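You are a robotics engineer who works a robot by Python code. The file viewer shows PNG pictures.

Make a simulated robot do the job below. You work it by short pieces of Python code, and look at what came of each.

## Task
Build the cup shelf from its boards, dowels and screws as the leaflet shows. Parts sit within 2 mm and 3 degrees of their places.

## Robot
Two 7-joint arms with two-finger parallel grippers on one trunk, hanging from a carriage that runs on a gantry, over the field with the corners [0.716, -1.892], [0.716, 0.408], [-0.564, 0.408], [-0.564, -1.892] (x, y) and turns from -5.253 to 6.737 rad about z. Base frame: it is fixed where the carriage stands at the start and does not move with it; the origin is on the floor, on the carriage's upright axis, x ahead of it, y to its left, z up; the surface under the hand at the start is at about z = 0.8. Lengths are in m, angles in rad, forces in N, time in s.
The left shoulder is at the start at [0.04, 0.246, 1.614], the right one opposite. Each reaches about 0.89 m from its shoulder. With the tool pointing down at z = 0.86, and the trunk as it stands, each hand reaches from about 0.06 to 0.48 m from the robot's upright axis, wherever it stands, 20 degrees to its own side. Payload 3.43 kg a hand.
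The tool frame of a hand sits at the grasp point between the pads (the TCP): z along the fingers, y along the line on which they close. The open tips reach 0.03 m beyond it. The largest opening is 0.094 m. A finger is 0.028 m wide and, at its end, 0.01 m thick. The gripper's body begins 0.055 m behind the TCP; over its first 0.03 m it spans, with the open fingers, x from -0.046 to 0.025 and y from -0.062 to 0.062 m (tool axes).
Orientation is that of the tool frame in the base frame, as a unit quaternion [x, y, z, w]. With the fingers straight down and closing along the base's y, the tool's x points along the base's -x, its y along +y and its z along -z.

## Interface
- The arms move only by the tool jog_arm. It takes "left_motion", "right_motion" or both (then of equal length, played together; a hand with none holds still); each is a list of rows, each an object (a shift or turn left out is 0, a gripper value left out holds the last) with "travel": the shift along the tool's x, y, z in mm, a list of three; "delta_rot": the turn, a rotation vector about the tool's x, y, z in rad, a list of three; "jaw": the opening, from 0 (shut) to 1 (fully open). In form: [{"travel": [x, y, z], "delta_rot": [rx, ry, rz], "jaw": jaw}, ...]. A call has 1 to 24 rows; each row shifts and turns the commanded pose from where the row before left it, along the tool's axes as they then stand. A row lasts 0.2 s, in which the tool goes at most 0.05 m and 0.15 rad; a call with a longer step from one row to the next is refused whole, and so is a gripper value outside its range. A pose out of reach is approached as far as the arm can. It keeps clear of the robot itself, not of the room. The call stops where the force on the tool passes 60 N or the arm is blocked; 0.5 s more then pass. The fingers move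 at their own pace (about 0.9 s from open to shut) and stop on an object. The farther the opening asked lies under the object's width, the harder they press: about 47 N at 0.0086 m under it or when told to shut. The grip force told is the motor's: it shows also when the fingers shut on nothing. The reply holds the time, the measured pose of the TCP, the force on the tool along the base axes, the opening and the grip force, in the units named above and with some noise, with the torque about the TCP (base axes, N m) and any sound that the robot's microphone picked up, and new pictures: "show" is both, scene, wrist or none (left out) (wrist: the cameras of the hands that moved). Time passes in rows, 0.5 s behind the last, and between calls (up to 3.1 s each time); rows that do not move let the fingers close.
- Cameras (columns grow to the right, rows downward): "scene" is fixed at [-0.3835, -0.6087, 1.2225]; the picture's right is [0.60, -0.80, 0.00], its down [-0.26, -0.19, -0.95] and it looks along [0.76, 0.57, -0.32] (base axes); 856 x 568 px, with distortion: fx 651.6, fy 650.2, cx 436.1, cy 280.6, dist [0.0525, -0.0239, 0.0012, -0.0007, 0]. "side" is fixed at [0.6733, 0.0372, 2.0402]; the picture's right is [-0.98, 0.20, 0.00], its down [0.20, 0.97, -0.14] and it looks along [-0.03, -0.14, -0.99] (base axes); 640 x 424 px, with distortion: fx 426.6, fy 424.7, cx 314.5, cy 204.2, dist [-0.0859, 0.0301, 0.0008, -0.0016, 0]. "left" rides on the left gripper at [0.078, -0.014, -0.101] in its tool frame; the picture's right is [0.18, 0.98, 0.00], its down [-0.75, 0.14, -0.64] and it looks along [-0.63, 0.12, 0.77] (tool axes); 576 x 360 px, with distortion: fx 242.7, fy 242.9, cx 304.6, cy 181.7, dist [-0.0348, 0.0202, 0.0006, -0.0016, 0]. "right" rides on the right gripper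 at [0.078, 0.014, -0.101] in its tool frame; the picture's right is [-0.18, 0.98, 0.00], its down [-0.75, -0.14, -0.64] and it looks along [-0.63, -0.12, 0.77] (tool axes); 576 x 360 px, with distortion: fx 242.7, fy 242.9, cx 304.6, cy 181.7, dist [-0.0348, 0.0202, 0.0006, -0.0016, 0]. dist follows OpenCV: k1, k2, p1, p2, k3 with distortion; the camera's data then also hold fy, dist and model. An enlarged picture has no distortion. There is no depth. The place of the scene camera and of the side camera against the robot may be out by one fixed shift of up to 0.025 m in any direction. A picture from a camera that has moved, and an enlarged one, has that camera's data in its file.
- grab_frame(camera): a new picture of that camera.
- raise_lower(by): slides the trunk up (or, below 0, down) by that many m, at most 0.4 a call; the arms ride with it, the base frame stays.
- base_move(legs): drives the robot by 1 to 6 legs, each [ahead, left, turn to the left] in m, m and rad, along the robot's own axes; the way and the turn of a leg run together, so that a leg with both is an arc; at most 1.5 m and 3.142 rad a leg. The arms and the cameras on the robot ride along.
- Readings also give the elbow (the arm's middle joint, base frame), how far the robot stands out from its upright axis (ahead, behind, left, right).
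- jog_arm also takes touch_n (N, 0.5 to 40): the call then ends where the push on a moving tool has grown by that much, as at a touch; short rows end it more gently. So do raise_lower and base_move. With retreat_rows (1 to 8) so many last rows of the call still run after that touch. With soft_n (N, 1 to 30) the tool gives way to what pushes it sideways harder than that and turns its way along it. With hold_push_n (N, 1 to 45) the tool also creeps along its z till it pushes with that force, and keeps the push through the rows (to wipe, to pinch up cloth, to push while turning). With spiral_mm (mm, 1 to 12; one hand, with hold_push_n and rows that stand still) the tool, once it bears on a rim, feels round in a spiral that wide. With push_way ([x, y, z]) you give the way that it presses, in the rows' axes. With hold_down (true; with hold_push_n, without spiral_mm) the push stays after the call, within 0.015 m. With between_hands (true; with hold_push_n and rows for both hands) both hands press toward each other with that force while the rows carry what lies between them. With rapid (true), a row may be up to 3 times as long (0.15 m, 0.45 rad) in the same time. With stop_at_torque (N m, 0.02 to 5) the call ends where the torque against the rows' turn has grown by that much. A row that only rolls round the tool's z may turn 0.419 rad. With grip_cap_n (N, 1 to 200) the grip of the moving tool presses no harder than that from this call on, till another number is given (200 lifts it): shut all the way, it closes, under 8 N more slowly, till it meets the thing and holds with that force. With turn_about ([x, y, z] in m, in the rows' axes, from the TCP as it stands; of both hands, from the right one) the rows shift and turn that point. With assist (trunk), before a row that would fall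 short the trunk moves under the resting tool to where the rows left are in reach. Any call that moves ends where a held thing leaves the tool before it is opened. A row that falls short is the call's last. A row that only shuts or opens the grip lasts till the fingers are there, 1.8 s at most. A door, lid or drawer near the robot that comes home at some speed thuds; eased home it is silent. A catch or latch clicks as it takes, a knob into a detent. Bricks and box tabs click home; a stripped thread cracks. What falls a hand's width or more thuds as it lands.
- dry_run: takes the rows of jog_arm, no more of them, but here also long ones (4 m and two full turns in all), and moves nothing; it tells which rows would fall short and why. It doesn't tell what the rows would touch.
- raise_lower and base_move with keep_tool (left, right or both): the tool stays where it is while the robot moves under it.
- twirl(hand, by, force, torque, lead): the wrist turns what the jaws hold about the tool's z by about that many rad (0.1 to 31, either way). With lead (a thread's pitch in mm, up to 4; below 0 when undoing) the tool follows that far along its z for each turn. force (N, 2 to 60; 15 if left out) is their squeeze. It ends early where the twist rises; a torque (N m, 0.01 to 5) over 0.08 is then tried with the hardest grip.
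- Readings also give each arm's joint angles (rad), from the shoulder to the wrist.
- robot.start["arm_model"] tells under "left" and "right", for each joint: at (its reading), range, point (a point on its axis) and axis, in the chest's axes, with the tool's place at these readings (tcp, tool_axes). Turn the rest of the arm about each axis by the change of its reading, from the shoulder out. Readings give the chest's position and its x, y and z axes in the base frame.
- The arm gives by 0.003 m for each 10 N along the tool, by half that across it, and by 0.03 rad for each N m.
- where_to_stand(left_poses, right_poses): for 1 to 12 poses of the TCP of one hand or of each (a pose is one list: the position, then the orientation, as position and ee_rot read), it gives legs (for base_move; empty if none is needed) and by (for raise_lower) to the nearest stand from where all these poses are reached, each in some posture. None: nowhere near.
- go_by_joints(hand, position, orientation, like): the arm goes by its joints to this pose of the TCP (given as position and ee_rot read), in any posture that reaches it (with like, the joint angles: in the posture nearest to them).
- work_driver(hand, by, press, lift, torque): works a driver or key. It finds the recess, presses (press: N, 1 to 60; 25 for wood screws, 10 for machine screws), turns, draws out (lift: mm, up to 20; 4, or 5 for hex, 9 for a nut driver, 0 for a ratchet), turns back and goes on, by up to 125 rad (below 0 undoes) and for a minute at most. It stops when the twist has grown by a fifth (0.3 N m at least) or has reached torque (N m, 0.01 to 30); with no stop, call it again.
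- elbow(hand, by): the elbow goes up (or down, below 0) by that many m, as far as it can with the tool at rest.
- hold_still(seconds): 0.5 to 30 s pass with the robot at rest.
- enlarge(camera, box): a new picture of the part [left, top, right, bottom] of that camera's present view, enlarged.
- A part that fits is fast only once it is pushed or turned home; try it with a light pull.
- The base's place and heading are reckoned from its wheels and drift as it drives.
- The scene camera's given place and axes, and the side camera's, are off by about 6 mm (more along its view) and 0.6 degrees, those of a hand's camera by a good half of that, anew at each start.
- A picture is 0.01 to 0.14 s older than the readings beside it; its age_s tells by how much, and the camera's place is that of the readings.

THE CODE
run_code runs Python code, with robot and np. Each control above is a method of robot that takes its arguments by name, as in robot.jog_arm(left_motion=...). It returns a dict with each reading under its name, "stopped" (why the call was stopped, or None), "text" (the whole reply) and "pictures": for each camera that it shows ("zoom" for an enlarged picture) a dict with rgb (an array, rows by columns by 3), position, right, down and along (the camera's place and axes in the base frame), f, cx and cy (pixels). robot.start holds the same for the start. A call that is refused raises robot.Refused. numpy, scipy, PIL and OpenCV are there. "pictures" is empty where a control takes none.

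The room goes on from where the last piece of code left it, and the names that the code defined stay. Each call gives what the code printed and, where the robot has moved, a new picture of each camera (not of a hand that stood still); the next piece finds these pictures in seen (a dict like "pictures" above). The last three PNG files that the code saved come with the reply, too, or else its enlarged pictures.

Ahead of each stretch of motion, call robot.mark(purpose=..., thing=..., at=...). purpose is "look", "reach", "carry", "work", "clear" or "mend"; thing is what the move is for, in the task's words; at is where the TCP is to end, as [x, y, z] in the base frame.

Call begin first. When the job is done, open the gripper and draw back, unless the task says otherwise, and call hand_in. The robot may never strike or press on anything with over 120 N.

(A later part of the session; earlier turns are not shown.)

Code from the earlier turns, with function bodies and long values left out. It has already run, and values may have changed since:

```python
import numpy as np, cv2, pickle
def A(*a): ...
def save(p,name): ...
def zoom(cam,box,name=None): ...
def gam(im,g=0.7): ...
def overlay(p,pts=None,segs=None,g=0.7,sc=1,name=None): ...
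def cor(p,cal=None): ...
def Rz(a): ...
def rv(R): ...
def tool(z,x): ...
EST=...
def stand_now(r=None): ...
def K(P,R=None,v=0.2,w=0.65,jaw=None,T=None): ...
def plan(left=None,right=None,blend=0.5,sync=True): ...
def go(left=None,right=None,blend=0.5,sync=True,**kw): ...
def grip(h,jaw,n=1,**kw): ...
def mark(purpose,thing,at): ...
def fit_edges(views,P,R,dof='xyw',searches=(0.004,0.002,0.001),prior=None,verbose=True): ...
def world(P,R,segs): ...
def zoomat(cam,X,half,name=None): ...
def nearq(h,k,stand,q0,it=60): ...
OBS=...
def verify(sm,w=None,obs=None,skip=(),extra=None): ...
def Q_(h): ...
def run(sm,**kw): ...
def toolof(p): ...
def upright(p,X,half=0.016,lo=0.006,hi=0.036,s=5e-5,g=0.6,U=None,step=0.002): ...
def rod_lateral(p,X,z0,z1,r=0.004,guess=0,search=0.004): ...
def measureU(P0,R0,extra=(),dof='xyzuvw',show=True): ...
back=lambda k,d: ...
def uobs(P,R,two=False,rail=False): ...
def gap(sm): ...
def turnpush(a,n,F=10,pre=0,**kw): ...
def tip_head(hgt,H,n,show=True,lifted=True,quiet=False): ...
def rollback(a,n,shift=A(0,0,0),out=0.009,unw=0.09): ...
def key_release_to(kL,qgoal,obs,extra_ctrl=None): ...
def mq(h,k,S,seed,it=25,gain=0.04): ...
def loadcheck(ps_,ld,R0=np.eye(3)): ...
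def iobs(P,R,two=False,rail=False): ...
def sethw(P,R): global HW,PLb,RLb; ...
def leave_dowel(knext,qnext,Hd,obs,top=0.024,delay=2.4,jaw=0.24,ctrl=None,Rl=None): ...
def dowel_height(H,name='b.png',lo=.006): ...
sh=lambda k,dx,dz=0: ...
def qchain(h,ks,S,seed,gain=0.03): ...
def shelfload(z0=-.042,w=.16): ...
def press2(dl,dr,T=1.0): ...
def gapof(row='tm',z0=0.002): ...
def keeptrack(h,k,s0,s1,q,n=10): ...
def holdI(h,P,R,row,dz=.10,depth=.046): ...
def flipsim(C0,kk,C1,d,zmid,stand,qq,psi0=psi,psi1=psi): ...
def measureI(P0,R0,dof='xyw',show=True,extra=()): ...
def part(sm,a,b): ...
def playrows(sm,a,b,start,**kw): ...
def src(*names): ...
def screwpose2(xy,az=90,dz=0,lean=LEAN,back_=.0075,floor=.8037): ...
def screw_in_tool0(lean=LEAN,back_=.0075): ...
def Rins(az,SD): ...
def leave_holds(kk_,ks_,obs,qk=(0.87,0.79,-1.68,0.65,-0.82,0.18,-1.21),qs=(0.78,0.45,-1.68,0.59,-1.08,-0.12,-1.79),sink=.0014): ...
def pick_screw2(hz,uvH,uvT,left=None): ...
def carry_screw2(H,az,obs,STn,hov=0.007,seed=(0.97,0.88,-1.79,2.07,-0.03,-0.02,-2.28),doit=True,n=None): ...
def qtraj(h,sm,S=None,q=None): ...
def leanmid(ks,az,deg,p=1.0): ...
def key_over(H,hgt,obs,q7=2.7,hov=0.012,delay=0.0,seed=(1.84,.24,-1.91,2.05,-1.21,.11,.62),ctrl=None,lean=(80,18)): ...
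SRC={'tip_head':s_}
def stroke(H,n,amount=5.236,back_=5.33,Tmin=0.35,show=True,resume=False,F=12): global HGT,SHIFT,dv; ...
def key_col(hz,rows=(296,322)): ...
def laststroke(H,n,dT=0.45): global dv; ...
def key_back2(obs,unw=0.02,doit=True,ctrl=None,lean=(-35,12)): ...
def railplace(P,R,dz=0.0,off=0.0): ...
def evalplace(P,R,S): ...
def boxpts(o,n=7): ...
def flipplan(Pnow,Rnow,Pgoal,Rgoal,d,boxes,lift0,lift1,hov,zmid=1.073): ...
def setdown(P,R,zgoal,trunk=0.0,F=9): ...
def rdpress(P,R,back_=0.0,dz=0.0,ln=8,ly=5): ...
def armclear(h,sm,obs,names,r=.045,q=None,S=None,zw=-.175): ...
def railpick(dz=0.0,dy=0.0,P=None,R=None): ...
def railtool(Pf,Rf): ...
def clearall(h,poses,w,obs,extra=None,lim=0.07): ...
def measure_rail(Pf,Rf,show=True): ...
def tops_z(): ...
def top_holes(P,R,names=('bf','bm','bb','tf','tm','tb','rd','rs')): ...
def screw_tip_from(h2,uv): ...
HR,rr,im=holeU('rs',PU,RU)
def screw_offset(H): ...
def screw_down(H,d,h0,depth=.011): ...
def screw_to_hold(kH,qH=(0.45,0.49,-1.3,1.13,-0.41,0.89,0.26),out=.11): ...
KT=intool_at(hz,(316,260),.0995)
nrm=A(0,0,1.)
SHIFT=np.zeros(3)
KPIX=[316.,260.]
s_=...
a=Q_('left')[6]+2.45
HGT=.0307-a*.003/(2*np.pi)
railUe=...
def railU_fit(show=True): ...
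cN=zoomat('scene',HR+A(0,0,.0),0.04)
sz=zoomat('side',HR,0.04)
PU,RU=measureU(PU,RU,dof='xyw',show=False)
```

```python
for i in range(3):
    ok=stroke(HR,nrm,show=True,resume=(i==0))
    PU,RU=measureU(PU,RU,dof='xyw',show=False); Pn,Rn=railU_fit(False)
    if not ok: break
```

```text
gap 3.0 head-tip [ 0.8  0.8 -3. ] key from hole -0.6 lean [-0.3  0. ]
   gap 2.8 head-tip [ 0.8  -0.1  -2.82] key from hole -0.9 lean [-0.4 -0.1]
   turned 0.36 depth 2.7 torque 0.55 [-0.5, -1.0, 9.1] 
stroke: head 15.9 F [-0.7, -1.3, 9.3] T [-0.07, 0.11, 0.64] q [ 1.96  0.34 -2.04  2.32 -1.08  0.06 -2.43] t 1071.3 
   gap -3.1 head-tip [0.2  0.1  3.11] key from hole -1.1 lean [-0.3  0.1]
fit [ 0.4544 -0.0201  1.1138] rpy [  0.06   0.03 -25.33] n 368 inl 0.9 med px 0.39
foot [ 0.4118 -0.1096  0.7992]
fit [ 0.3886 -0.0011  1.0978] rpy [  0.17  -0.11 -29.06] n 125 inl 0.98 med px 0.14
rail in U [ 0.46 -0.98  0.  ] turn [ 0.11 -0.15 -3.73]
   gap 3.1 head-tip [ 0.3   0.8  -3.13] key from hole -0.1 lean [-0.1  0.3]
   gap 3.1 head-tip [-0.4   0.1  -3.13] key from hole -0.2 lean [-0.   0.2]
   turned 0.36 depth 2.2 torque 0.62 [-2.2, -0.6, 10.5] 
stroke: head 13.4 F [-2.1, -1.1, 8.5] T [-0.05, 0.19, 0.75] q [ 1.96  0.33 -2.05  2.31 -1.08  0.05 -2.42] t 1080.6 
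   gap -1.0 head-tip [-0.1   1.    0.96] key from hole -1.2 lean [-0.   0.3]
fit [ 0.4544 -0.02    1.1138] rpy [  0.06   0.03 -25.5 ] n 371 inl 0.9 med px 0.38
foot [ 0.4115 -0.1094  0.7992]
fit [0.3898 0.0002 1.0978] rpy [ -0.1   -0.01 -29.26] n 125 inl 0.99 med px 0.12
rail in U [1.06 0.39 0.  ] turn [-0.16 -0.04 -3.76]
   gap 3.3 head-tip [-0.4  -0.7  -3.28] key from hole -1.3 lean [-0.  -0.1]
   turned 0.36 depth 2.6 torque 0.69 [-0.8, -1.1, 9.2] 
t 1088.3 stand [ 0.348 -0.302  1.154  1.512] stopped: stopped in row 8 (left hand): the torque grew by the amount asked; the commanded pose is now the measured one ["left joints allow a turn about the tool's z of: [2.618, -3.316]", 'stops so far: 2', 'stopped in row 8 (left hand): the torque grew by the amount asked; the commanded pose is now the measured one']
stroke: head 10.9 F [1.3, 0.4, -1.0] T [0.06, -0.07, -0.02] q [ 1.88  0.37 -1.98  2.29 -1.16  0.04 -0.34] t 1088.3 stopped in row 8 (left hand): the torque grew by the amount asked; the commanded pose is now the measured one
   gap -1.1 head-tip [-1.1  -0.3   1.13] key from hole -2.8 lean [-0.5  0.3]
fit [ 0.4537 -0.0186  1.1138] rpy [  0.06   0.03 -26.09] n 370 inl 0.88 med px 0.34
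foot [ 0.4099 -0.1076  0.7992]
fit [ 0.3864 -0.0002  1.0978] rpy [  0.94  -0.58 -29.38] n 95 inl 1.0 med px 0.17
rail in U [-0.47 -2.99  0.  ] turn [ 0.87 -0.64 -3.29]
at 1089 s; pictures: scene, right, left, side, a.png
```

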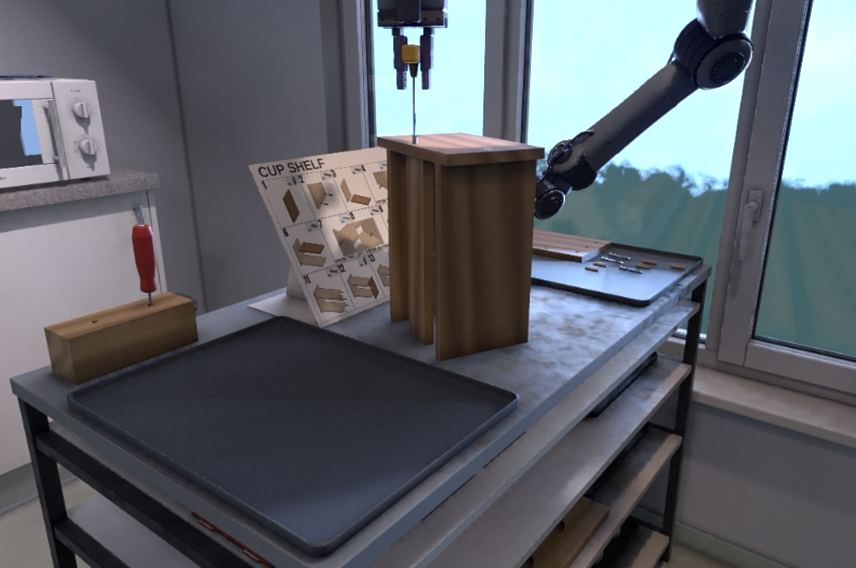

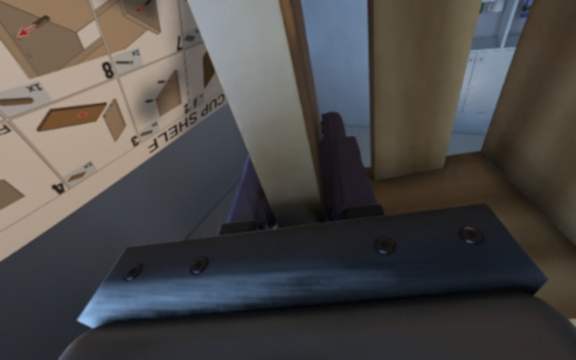

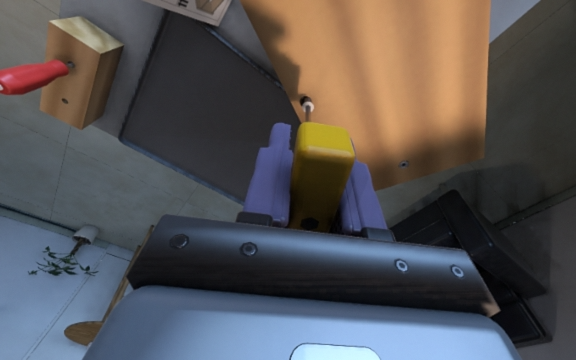

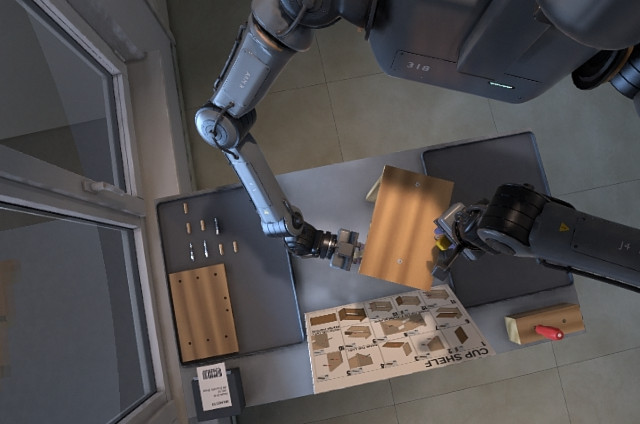

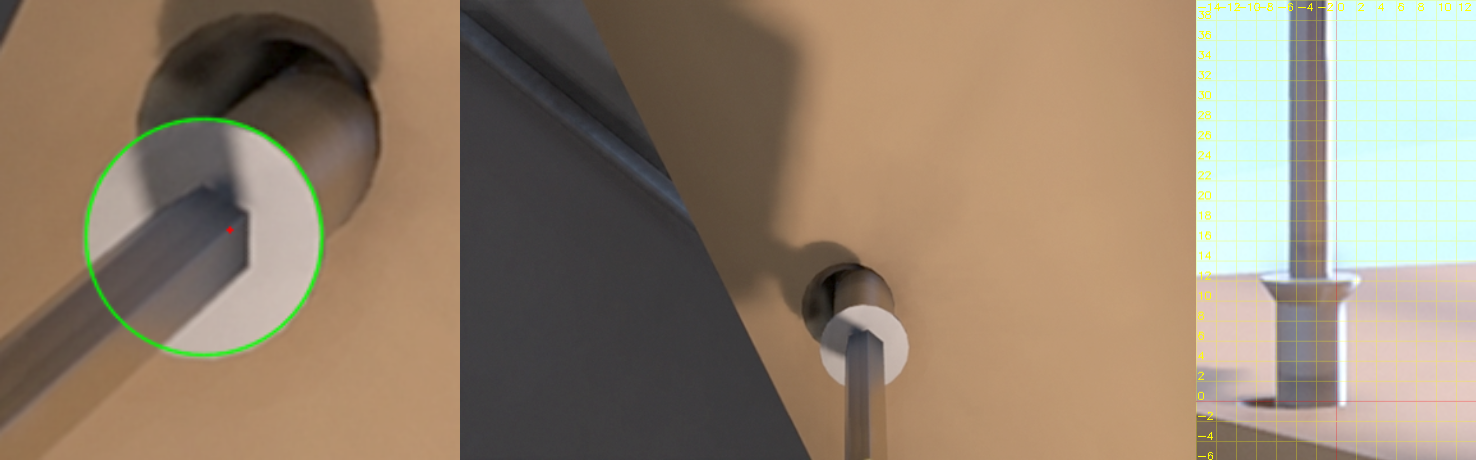

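```python
HGT=.0122
Pn,Rn=railU_fit(True)
rz=robot.grab_frame(camera='right')['pictures']['right']; rz=zoom('right',[340,0,520,200]); 
fr=[(A(.008,y,-.002),A(.008,y,-.16)) for y in (-.035,.035)]+[(A(.008,-.033,0),A(.008,.033,0))]
overlay(cor(rz),segs=world(PU+RU@A(-.068,-.010,-.016),RU,fr),name='b.png')
obs={**OBS,**uobs(PU,RU,two=True,rail=True)}
for dz in (-.075,-.10,-.13):
    k=(PU+RU@A(-.054,-.010,dz),tool(-RU[:,0],-RU[:,2])); q,e,m=nearq('right',k,stand_now(),Q_('right')); s2={'right':([k,k],[None]*2)}
    print(dz,np.round(q,2),round(m,2),clearall('right',[k],.082,obs),armclear('right',s2,obs,('shelfU','shelfV','sideU'),q=q))
```

```text
fit [0.3888 0.0015 1.0978] rpy [  0.29  -0.33 -29.81] n 125 inl 1.0 med px 0.11
rail in U [ 0.96 -0.46  0.  ] turn [ 0.22 -0.37 -3.72]
-0.075 [ 0.25  0.51 -1.17  1.51 -0.37  0.56  0.24] 0.71 {'sideU': (0.012, 0), 'shelfU': (0.025, 0), 'shelfV': (0.024, 0), 'railU': (0.005, 0)} (0.027, 'sideU', 1)
-0.1 [ 0.26  0.47 -1.2   1.41 -0.36  0.62  0.21] 0.67 {'sideU': (0.037, 0), 'shelfU': (0.025, 0), 'shelfV': (0.024, 0), 'railU': (0.005, 0)} (0.045, 'shelfV', 0)
-0.13 [ 0.28  0.42 -1.24  1.27 -0.35  0.69  0.18] 0.62 {'sideU': (0.067, 0), 'shelfU': (0.025, 0), 'shelfV': (0.024, 0), 'railU': (0.005, 0)} (0.045, 'shelfV', 0)
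at 1089 s; pictures: a.png, b.png
```

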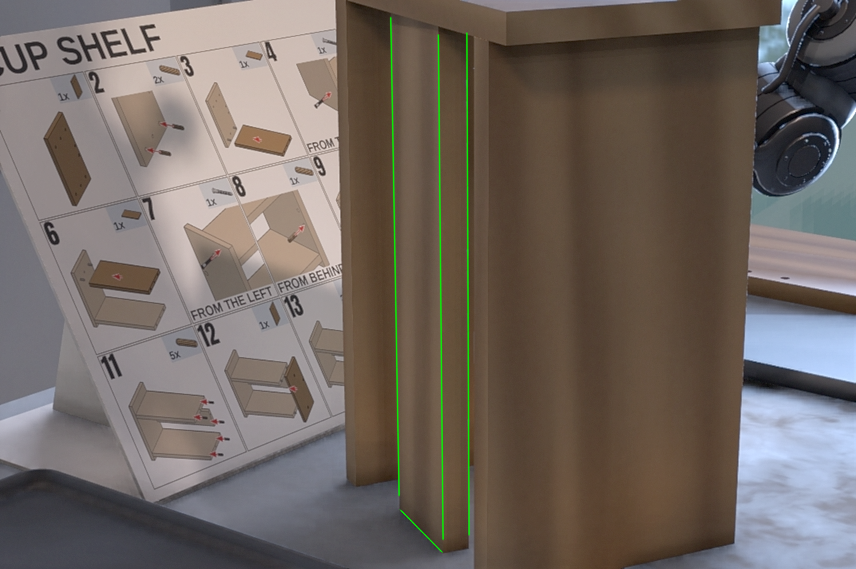

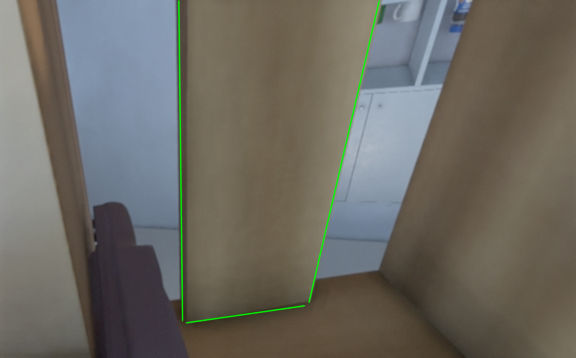

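```python
Rr_=RU@Rz(np.radians(-3.7)); Pd=PU+RU@A(-.068,-.028,0)      # the dowel's axis
kRail=(Pd+Rr_@A(.017,.018,-.11),tool(-Rr_[:,0],-Rr_[:,2]))
k0=EST['right']; k1=back(k0,.092); k2=back(kRail,.185)
ks=[K(None,None,T=0.6,jaw=0.42),K(k1,v=0.12),K(back((k1[0]*.5+k2[0]*.5,k1[1]),.012),v=0.12,jaw=0.9),K(k2,v=0.12),K(back(kRail,.035),v=0.12),K(kRail,v=0.04)]
sm=plan(right=ks,blend=0.4); verify(sm,obs=obs,w={'right':.085}); print(clearall('right',sm['right'][0][:8],.04,obs),clearall('right',sm['right'][0][8:],.085,obs),armclear('right',sm,obs,('shelfU','shelfV','sideU')),sm['right'][1],gap(sm))
```

```text
right 24 rows; margin 0.7 at 23 q end [ 0.29  0.5  -1.34  1.41 -0.13  0.63  0.32] elbow z min 1.22
     [(0.0065, 'tips', 'railU', 23), (0.0109, 'fingers', 'railU', 23), (0.0121, 'body', 'shelfV', 0), (0.0143, 'fingers', 'shelfU', 15)]
{'sideU': (0.055, 0), 'shelfV': (0.011, 6)} {'sideU': (0.047, 11), 'shelfU': (0.014, 7), 'shelfV': (0.024, 15), 'railU': (0.007, 15)} (0.037, 'shelfU', 23) [0.42, 0.42, 0.42, 0.42, None, None, None, None, 0.9, 0.9, None, None, None, None, None, None, None, None, None, None, None, None, None, None] (0.147, 23)
at 1089 s; pictures: none, as the robot has not moved
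```

```python
mark('mend','rail',kRail[0]); r=run(sm)
PU,RU=measureU(PU,RU,dof='xyw',show=False)
def rail_in_right(name='a.png'):
    hz=zoom('right',[150,0,470,200]); P,R=toolof(hz)
    P0=P+R@A(0,0,.009); segs=[(A(x0,y,0),A(x1,y,0)) for y in (-.035,.035) for x0,x1 in ((.02,.07),)]
    Pn,Rn=fit_edges([(hz,segs)],P0,R,dof='xyw',searches=(0.005,0.002,0.001),prior=None,verbose=True)
    overlay(cor(hz),segs=world(Pn,Rn,[(A(-.04,y,0),A(.07,y,0)) for y in (-.035,.035)]),name=name); print('rail front in tool',R.T@(Pn-P)*1e3,np.degrees(rv(R.T@Rn))); return R.T@(Pn-P)
hz=zoom('right',[150,0,470,200]); P,R=toolof(hz); segs=[(A(.02,y,0),A(.07,y,0)) for y in (-.035,.035)]
Pn,Rn=fit_edges([(hz,segs)],P+R@A(0,0,.009),R,dof='xy',searches=(0.005,0.002,0.001))
overlay(cor(hz),segs=world(Pn,Rn,[(A(-.04,y,0),A(.07,y,0)) for y in (-.035,.035)]),name='a.png'); print('rail front in tool',R.T@(Pn-P)*1e3)
cz=zoomat('scene',kRail[0],0.08); save(gam(cz['rgb']),'b.png')
```

```text
L [0.3982 0.0169 1.2214] F [1.2, 1.1, -1.6] T [0.06, -0.06, -0.03] w 0.0256 47.5 q [ 1.88  0.37 -1.98  2.29 -1.16  0.04 -0.34]  off [0.1 0.2 0. ] mm [ 2.  1. -0.] mrad
R [ 0.4042 -0.0062  1.0032] F [0.2, 0.8, 0.3] T [0.0, -0.01, -0.01] w 0.0842 0.2 q [ 0.29  0.5  -1.34  1.41 -0.14  0.62  0.31]  off [ 0.4  0.8 -1.2] mm [-2. -4.  2.] mrad
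t 1094.9 stand [ 0.348 -0.3    1.154  1.513] stopped: None ["right joints allow a turn about the tool's z of: [3.491, -4.014]", 'stops so far: 2']
fit [ 0.4536 -0.0188  1.1138] rpy [  0.06   0.03 -26.17] n 370 inl 0.89 med px 0.3
foot [ 0.4097 -0.1078  0.7992]
fit [ 0.3968 -0.003   1.0036] rpy [-151.2    89.8    -0.88] n 57 inl 1.0 med px 0.09
rail front in tool [0.0012 0.4453 8.3574]
at 1095 s; pictures: scene, right, side, a.png, b.png
```

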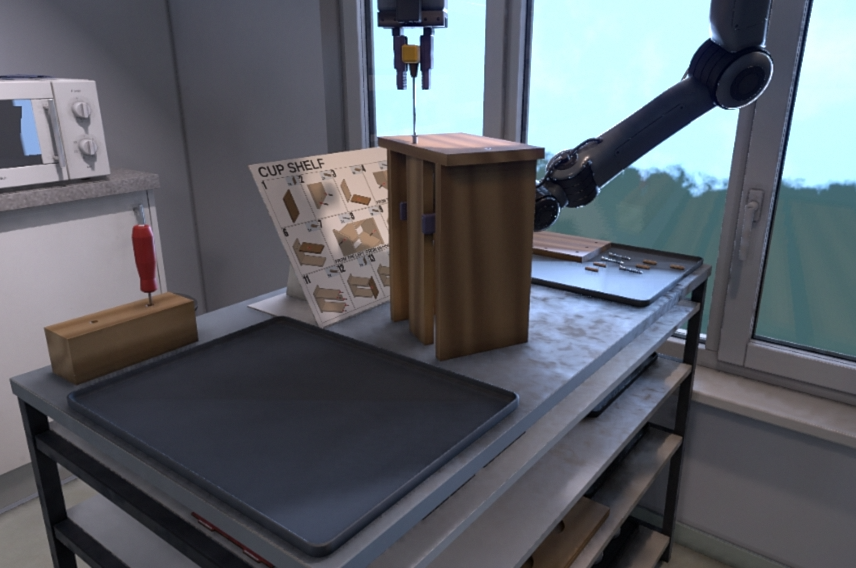

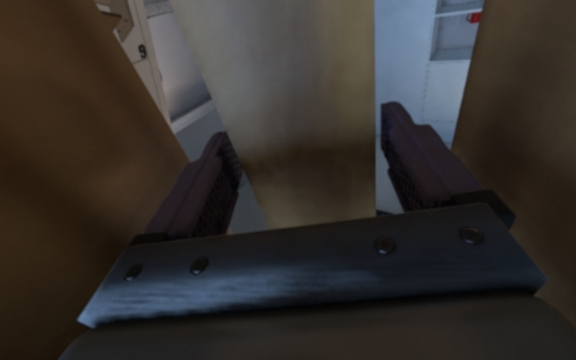

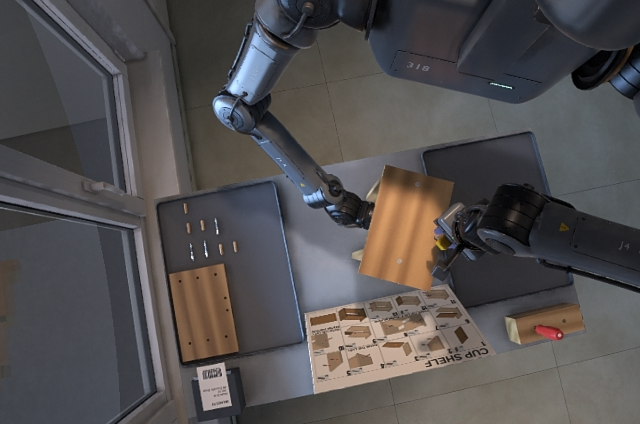

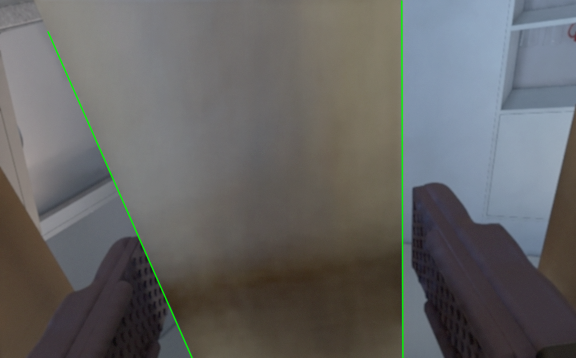

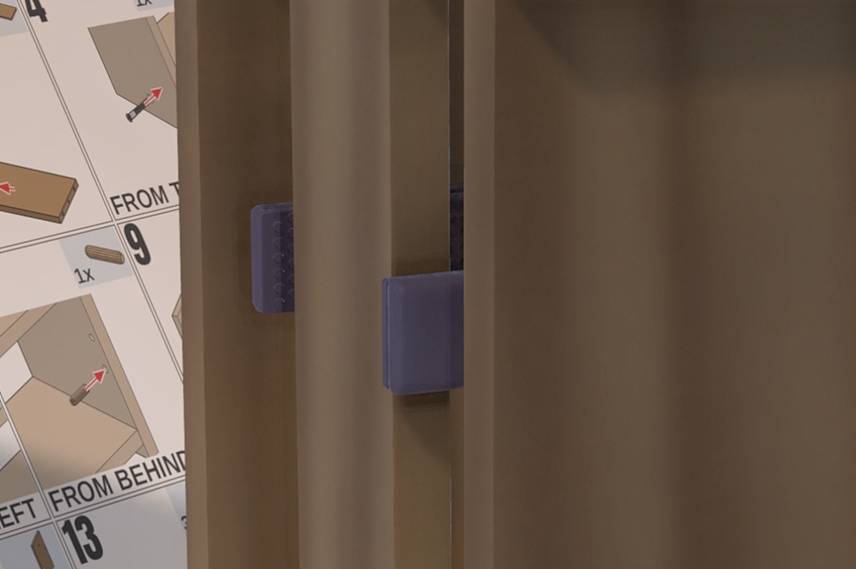

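```python
r=grip('right',0.0)
def hole_off(name='a.png',hi=.018):
    Hn=PU+RU@A(-.068,.007,0); cN=zoomat('scene',Hn+A(0,0,.005),0.04); im,U=upright(cN,Hn,half=.012,hi=hi,lo=.003,s=4e-5,step=.001); save(im,name)
    lat,U,w=rod_lateral(cN,Hn,.002,max(HGT-.003,.003),r=.0035); print('shank lateral %.2f width %.2f'%(lat*1e3,w*1e3),'U.x',round(U@RU[:,0],2)); return lat
mark('mend','screw',EST['left'][0]+A(0,0,.0007))
r=turnpush(-1.6,8,F=10,pre=2); HGT=.0122+1.45*.003/(2*np.pi)
PU,RU=measureU(PU,RU,dof='xyw',show=False); Pn,Rn=railU_fit(False); hole_off()
```

```text
L [0.3982 0.017  1.2214] F [0.9, 0.8, -0.7] T [0.09, -0.06, -0.02] w 0.0256 47.0 q [ 1.88  0.37 -1.98  2.29 -1.16  0.04 -0.34]  off [0.  0.1 0.1] mm [ 1.  0. -1.] mrad
R [ 0.4042 -0.0062  1.0029] F [0.1, 0.2, 0.2] T [-0.02, -0.01, -0.02] w 0.0697 47.1 q [ 0.29  0.5  -1.34  1.41 -0.14  0.62  0.31]  off [ 0.1 -0.  -0.7] mm [-1. -1.  4.] mrad
t 1096.8 stand [ 0.348 -0.3    1.154  1.513] stopped: None ["right joints allow a turn about the tool's z of: [3.491, -4.014]", 'stops so far: 2']
L [0.3968 0.0175 1.2216] F [-1.4, 2.3, 8.7] T [0.09, 0.1, -0.46] w 0.0256 47.0 q [ 1.78  0.4  -1.86  2.28 -1.29  0.02  1.23] 
R [ 0.4035 -0.0071  1.0032] F [-0.3, -2.1, -0.8] T [-0.04, -0.03, 0.72] w 0.0696 47.1 q [ 0.3   0.5  -1.35  1.4  -0.16  0.64  0.31] 
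t 1099.3 stand [ 0.348 -0.3    1.154  1.513] stopped: None ["left joints allow a turn about the tool's z of: [4.363, -1.745]", 'stops so far: 2']
fit [ 0.4545 -0.0183  1.1138] rpy [  0.06   0.03 -25.14] n 377 inl 0.88 med px 0.41
foot [ 0.4122 -0.108   0.7992]
fit [0.3888 0.0005 1.0978] rpy [  0.21  -0.26 -28.64] n 123 inl 0.98 med px 0.12
rail in U [ 0.54 -0.88  0.  ] turn [ 0.14 -0.3  -3.5 ]
shank lateral 1.20 width 6.50 U.x 0.9
at 1099 s; pictures: scene, right, left, side, a.png
```

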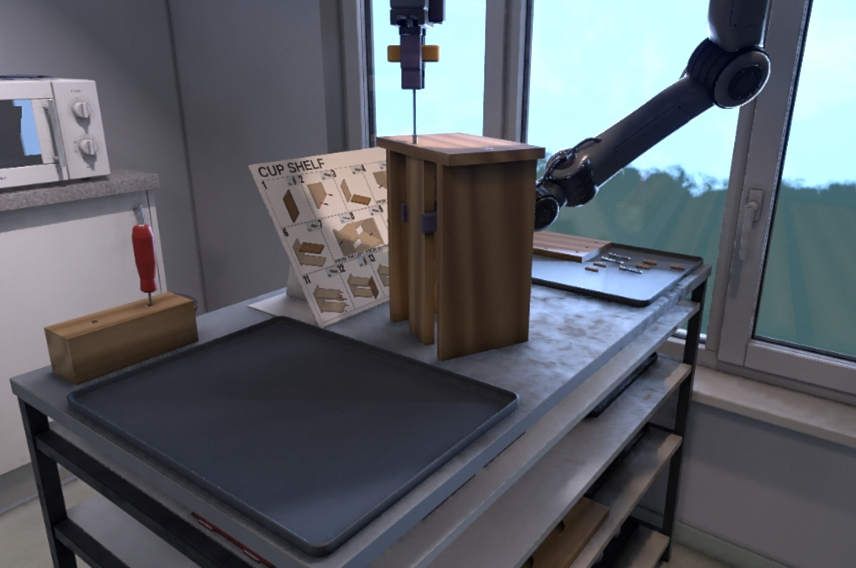

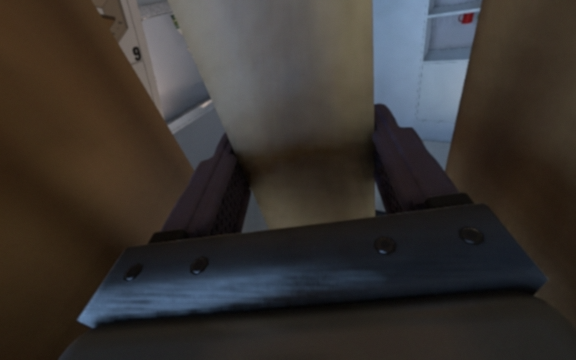

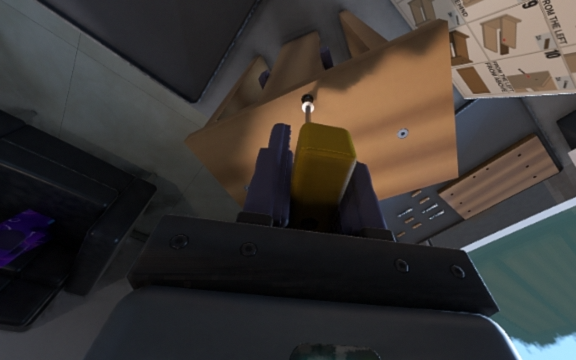

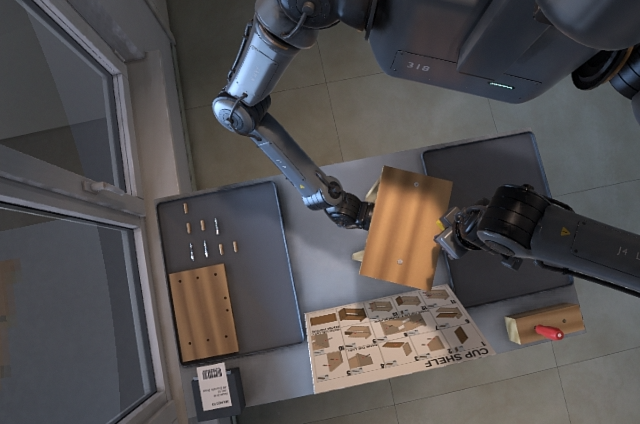

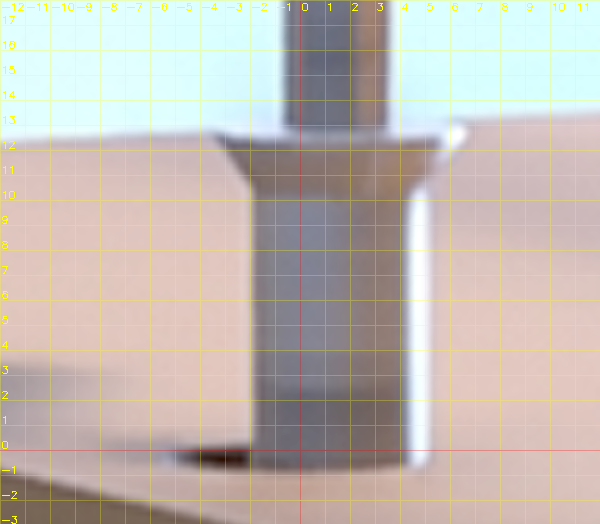

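```python
def turn_rail(deg,unw=0.0,T=1.2,keyfollow=1.0):
    Pd=PU+RU@A(-.068,-.028,0); Rt=Rz(np.radians(deg)); Pr,Rr=EST['right']; Pl,Rl=EST['left']
    return go(right=[K(Pd+Rt@(Pr-Pd),Rt@Rr,T=T)],left=[K(Pl+keyfollow*(Pd+Rt@(Pl-Pd)-Pl),Rt@Rl@Rz(unw),T=T)],blend=0,check=False)
mark('mend','rail',EST['right'][0]); r=turn_rail(4.5,unw=0.04)
PU,RU=measureU(PU,RU@Rz(.02),dof='xyw',show=False); Pn,Rn=railU_fit(False); hole_off()
```

```text
L [0.3941 0.0184 1.2211] F [0.2, 1.1, 10.6] T [0.07, -0.1, 0.0] w 0.0256 47.1 q [ 1.82  0.4  -1.92  2.3  -1.22  0.01  1.27]  off [-0.1 -0.2 -0.5] mm [ -2. -12.  10.] mrad
R [ 0.4037 -0.0064  1.0029] F [0.4, -4.0, -0.6] T [0.01, 0.1, -0.2] w 0.0696 47.4 q [ 0.34  0.48 -1.37  1.36 -0.19  0.67  0.31]  off [ 0.9 -1.  -0.3] mm [  2.   3. -31.] mrad
t 1100.7 stand [ 0.348 -0.3    1.154  1.515] stopped: None ["left joints allow a turn about the tool's z of: [4.363, -1.745]", "right joints allow a turn about the tool's z of: [3.491, -4.189]", 'stops so far: 2']
fit [ 0.4549 -0.0182  1.1138] rpy [  0.06   0.03 -25.08] n 373 inl 0.9 med px 0.4
foot [ 0.4127 -0.1079  0.7992]
fit [0.3881 0.0008 1.0978] rpy [  0.23  -0.21 -26.27] n 123 inl 0.99 med px 0.12
rail in U [-0.53 -1.14  0.  ] turn [ 0.17 -0.24 -1.19]
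shank lateral -0.15 width 6.50 U.x 0.9
at 1101 s; pictures: scene, right, side, a.png
```

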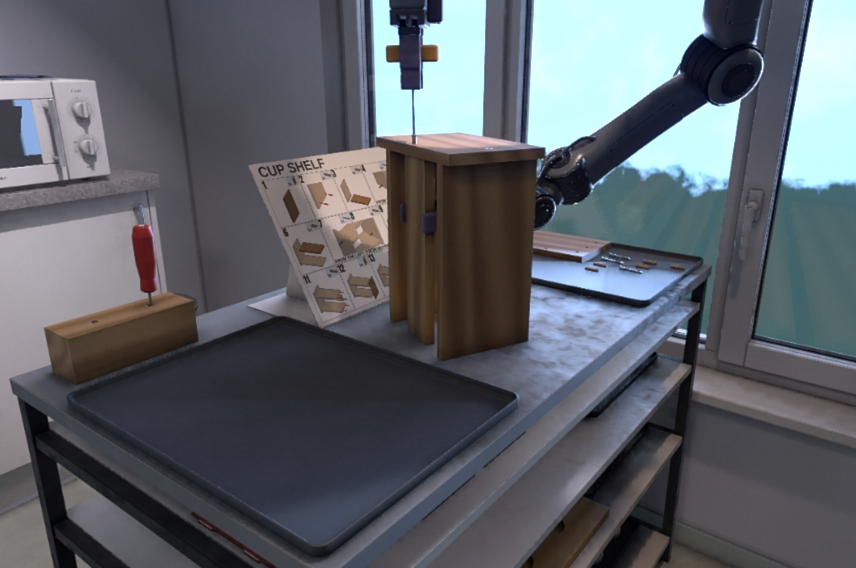

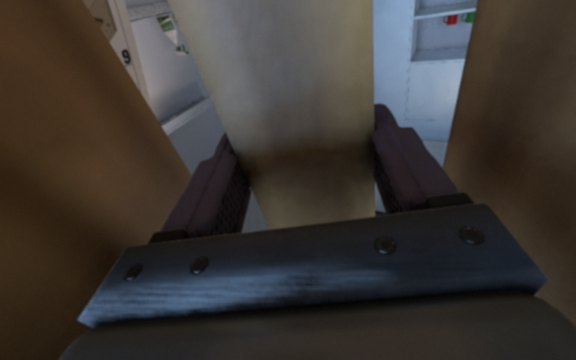

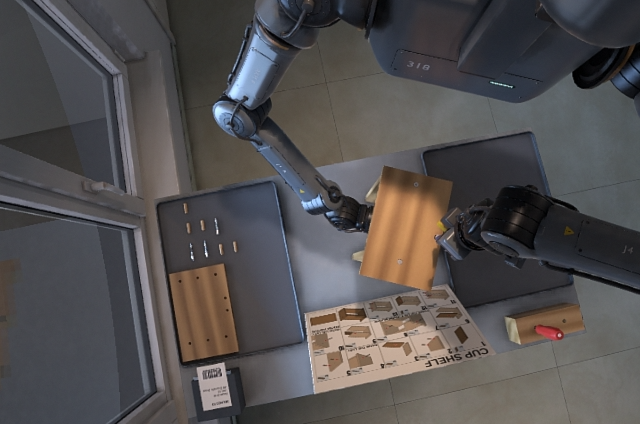

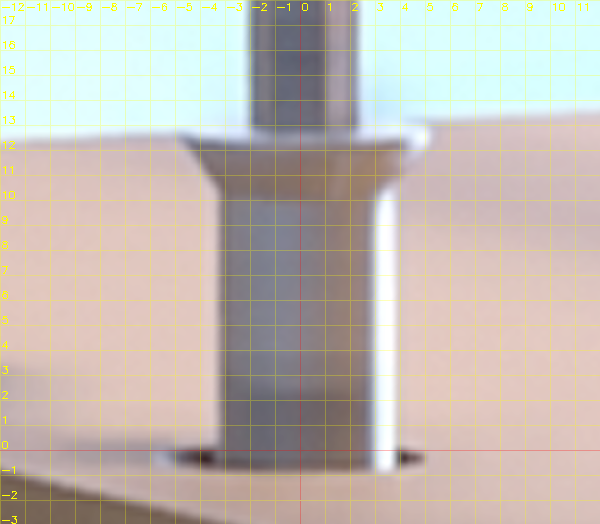

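```python
r=turn_rail(3.2,unw=0.36,T=1.4,keyfollow=0.36)
PU,RU=measureU(PU,RU,dof='xyw',show=False); Pn,Rn=railU_fit(False); hole_off()
```

```text
L [0.3947 0.0186 1.2219] F [0.7, 0.6, 8.8] T [0.11, -0.1, 0.45] w 0.0256 46.8 q [ 1.83  0.4  -1.93  2.29 -1.22  0.02  0.99]  off [ 1.3 -0.   0.8] mm [-0.  9. 19.] mrad
R [ 0.403  -0.0047  1.0023] F [-0.8, -2.5, -3.7] T [0.02, 0.02, -0.85] w 0.0696 46.7 q [ 0.37  0.47 -1.38  1.34 -0.22  0.7   0.31]  off [-0.2  0.5 -0.6] mm [ -2.  -1. -23.] mrad
t 1102.5 stand [ 0.348 -0.3    1.154  1.515] stopped: None ["left joints allow a turn about the tool's z of: [4.014, -1.92]", "right joints allow a turn about the tool's z of: [3.491, -4.189]", 'stops so far: 2']
fit [ 0.455  -0.0169  1.1138] rpy [  0.06   0.03 -24.28] n 374 inl 0.9 med px 0.36
foot [ 0.414  -0.1072  0.7992]
fit [0.3879 0.0016 1.0978] rpy [  0.18  -0.15 -24.02] n 119 inl 0.97 med px 0.11
rail in U [-0.75 -0.72  0.  ] turn [ 0.12 -0.18  0.26]
shank lateral -0.90 width 6.50 U.x 0.89
at 1103 s; pictures: scene, right, left, side, a.png
```

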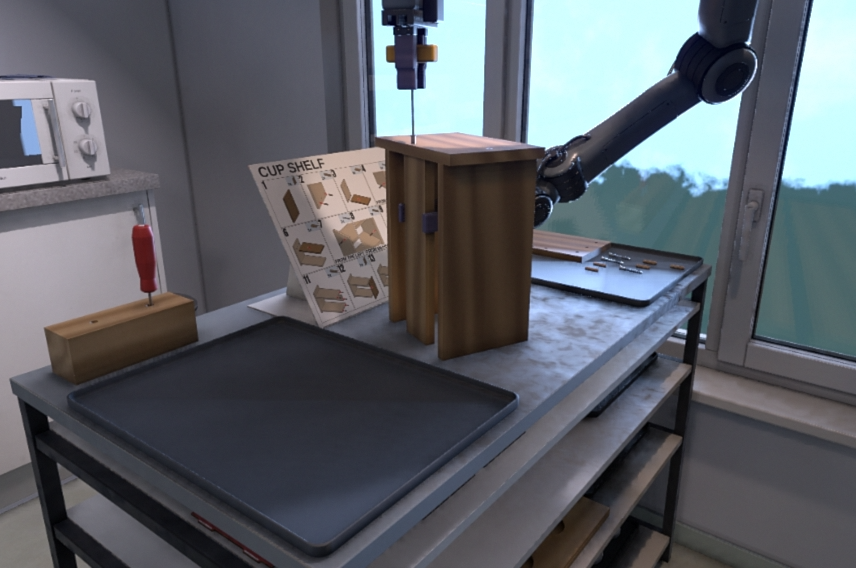

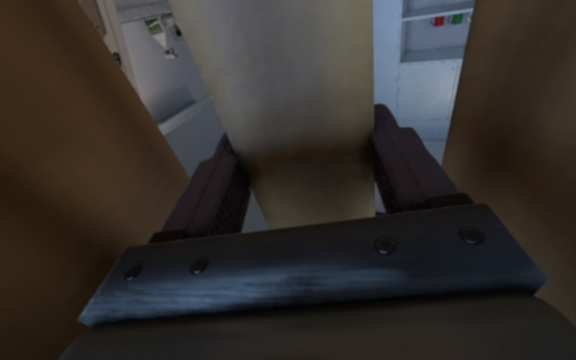

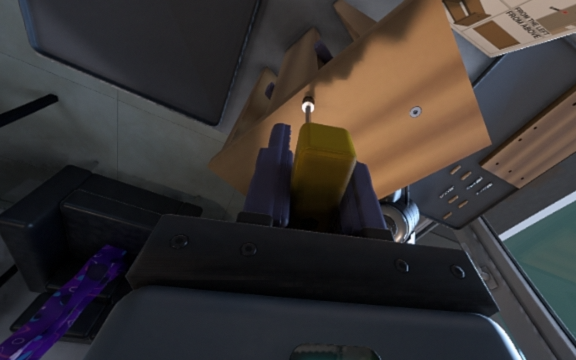

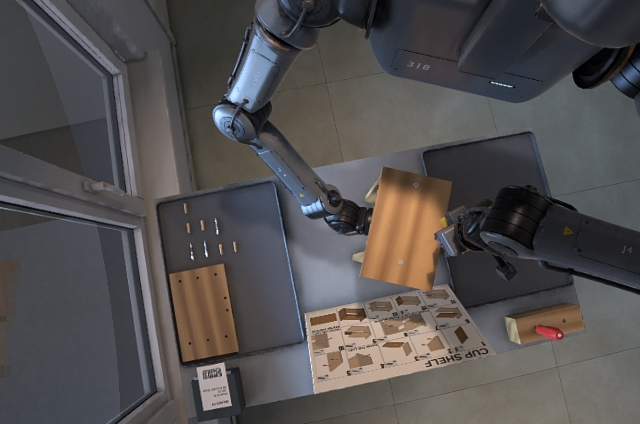

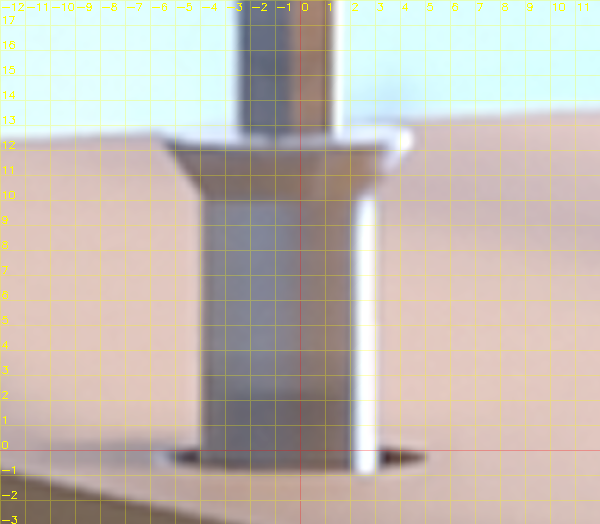

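```python
mark('work','screw',EST['left'][0]-A(0,0,.0016))
a=Q_('left')[6]+2.45; r=turnpush(a,17,F=12,stop_at_torque=0.75)
PU,RU=measureU(PU,RU,dof='xyw',show=False); Pn,Rn=railU_fit(False); hole_off()
```

```text
L [0.3941 0.0165 1.2191] F [0.6, 1.1, 7.6] T [0.04, -0.02, 0.82] w 0.0256 46.7 q [ 1.93  0.35 -2.04  2.3  -1.09  0.04 -2.41] 
R [ 0.4027 -0.0045  1.0023] F [-1.1, -1.9, -3.7] T [0.07, 0.12, -0.74] w 0.0697 47.3 q [ 0.37  0.47 -1.39  1.34 -0.22  0.7   0.31] 
t 1106.4 stand [ 0.348 -0.3    1.154  1.515] stopped: None ["left joints allow a turn about the tool's z of: [0.524, -5.411]", 'stops so far: 2']
fit [ 0.4547 -0.0163  1.1138] rpy [  0.06   0.03 -23.99] n 372 inl 0.91 med px 0.37
foot [ 0.4142 -0.1069  0.7992]
fit [0.3876 0.0019 1.0978] rpy [  0.13  -0.19 -23.74] n 120 inl 0.95 med px 0.11
rail in U [-0.73 -0.63  0.  ] turn [ 0.08 -0.22  0.25]
shank lateral -0.90 width 6.50 U.x 0.89
at 1106 s; pictures: scene, right, left, side, a.png
```

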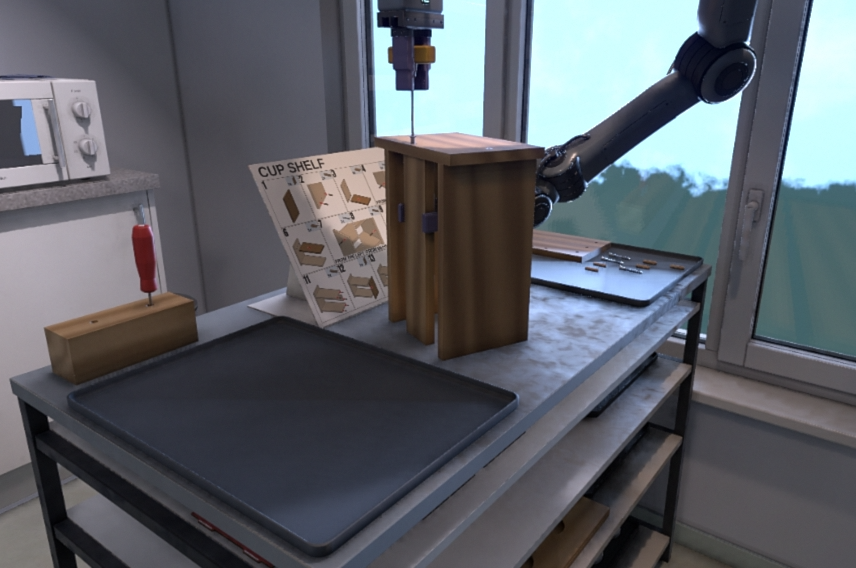

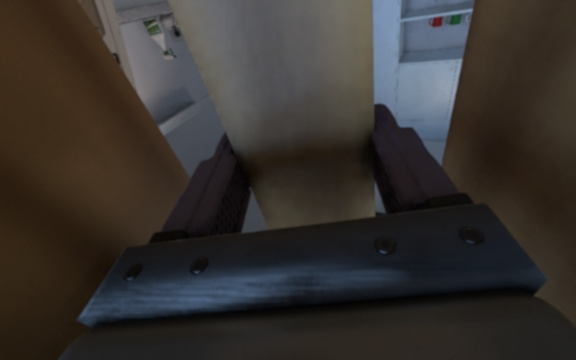

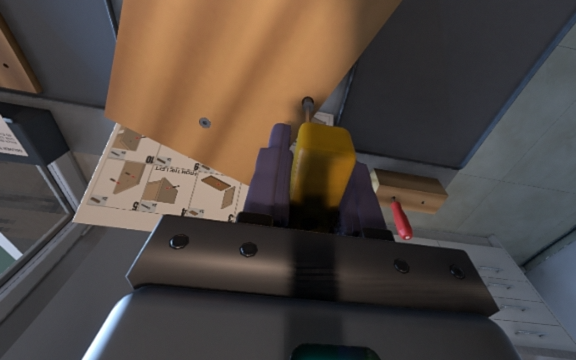

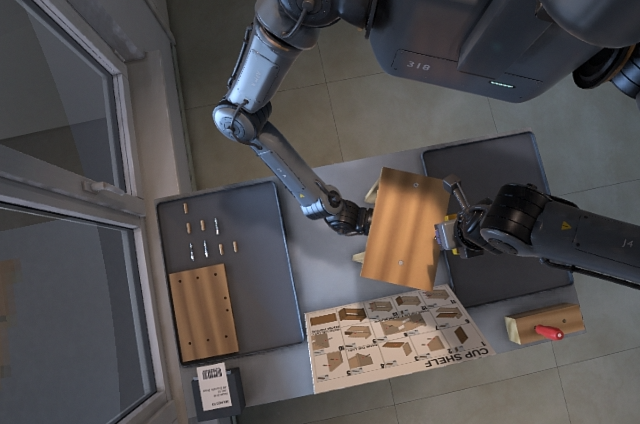

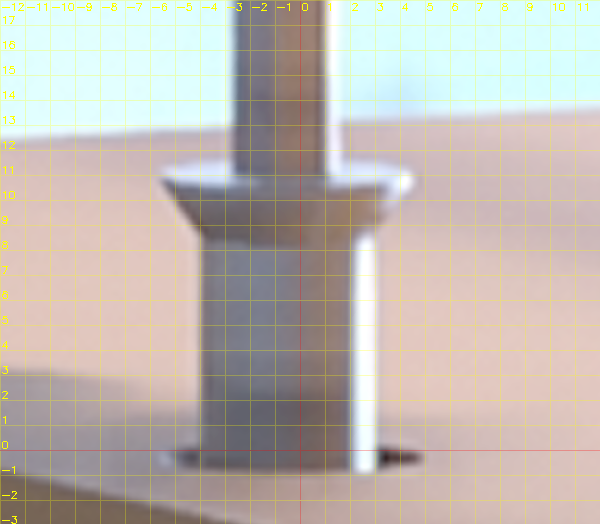

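```python
HGT=.0112; HR=PU+RU@A(-.068,.007,0)
for i in range(4):
    ok=stroke(HR,nrm,show=(i==3))
    PU,RU=measureU(PU,RU,dof='xyw',show=False); Pn,Rn=railU_fit(False)
    if not ok: break
```

```text
gap 2.6 head-tip [-1.4   0.9  -2.58] key from hole 0.4 lean [-0.   0.3]
   gap 1.6 head-tip [-0.2   0.5  -1.64] key from hole -0.5 lean [-0.2  0.5]
   turned 0.36 depth 3.6 torque 0.78 [0.1, 0.2, 9.6] 
stroke: head 8.7 F [-0.6, -0.9, 8.7] T [-0.1, 0.04, 0.81] q [ 1.93  0.36 -2.04  2.31 -1.1   0.04 -2.41] t 1115.3 
fit [ 0.4538 -0.015   1.1138] rpy [  0.06   0.03 -23.44] n 375 inl 0.9 med px 0.35
foot [ 0.4142 -0.1059  0.7992]
fit [0.3874 0.0031 1.0978] rpy [ -0.03  -0.04 -23.77] n 119 inl 0.96 med px 0.14
rail in U [-0.13  0.19 -0.  ] turn [-0.09 -0.07 -0.33]
   gap 2.1 head-tip [ 0.2  -0.7  -2.11] key from hole -2.2 lean [-0.1  0.2]
   turned 0.36 depth 1.9 torque 0.90 [-0.8, -0.9, 9.0] 
stroke: head 6.2 F [-0.1, -2.4, 9.1] T [-0.17, 0.06, 0.92] q [ 1.98  0.32 -2.11  2.3  -1.02  0.04 -2.4 ] t 1123.5 
fit [ 0.4539 -0.0144  1.1138] rpy [  0.06   0.03 -23.47] n 372 inl 0.89 med px 0.39
foot [ 0.4143 -0.1053  0.7992]
fit [0.3875 0.0035 1.0978] rpy [  0.01  -0.05 -24.11] n 120 inl 0.98 med px 0.12
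rail in U [-0.06 -0.01 -0.  ] turn [-0.05 -0.08 -0.64]
   gap 2.4 head-tip [ 0.8  -1.8  -2.38] key from hole -3.2 lean [ 0.3 -0.1]
   gap 2.6 head-tip [ 0.5  -0.5  -2.58] key from hole -2.5 lean [ 0.4 -0. ]
   turned 0.36 depth 3.5 torque 0.93 [-0.3, -0.3, 9.6] 
stroke: head 3.7 F [0.8, -1.2, 8.9] T [-0.22, -0.05, 1.05] q [ 1.93  0.35 -2.06  2.31 -1.08  0.01 -2.4 ] t 1132.1 
fit [ 0.4541 -0.0142  1.1138] rpy [  0.06   0.03 -23.4 ] n 368 inl 0.89 med px 0.37
foot [ 0.4146 -0.1052  0.7992]
fit [0.3878 0.0035 1.0978] rpy [  0.08  -0.04 -24.41] n 122 inl 0.96 med px 0.12
rail in U [ 0.08 -0.11  0.  ] turn [ 0.02 -0.07 -1.01]
   gap 2.3 head-tip [-0.7  -0.6  -2.25] key from hole -1.3 lean [0.4 0.1]
   gap 2.3 head-tip [-0.1  -0.1  -2.32] key from hole -1.3 lean [0.4 0.2]
   turned 0.36 depth 4.6 torque 1.05 [-0.4, 0.1, 9.8] 
stroke: head 1.2 F [0.7, -1.2, 12.2] T [-0.1, 0.03, 1.11] q [ 1.94  0.34 -2.07  2.3  -1.06  0.02 -2.39] t 1141.0 
   gap -3.6 head-tip [0.1  0.4  3.58] key from hole -1.9 lean [-0.1 -0. ]
fit [ 0.454  -0.0141  1.1138] rpy [  0.06   0.03 -23.46] n 370 inl 0.91 med px 0.37
foot [ 0.4143 -0.105   0.7992]
fit [0.3878 0.004  1.0978] rpy [ -0.03  -0.03 -24.53] n 117 inl 0.97 med px 0.13
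rail in U [ 0.06  0.22 -0.  ] turn [-0.08 -0.06 -1.07]
at 1141 s; pictures: scene, right, left, side, a.png
```

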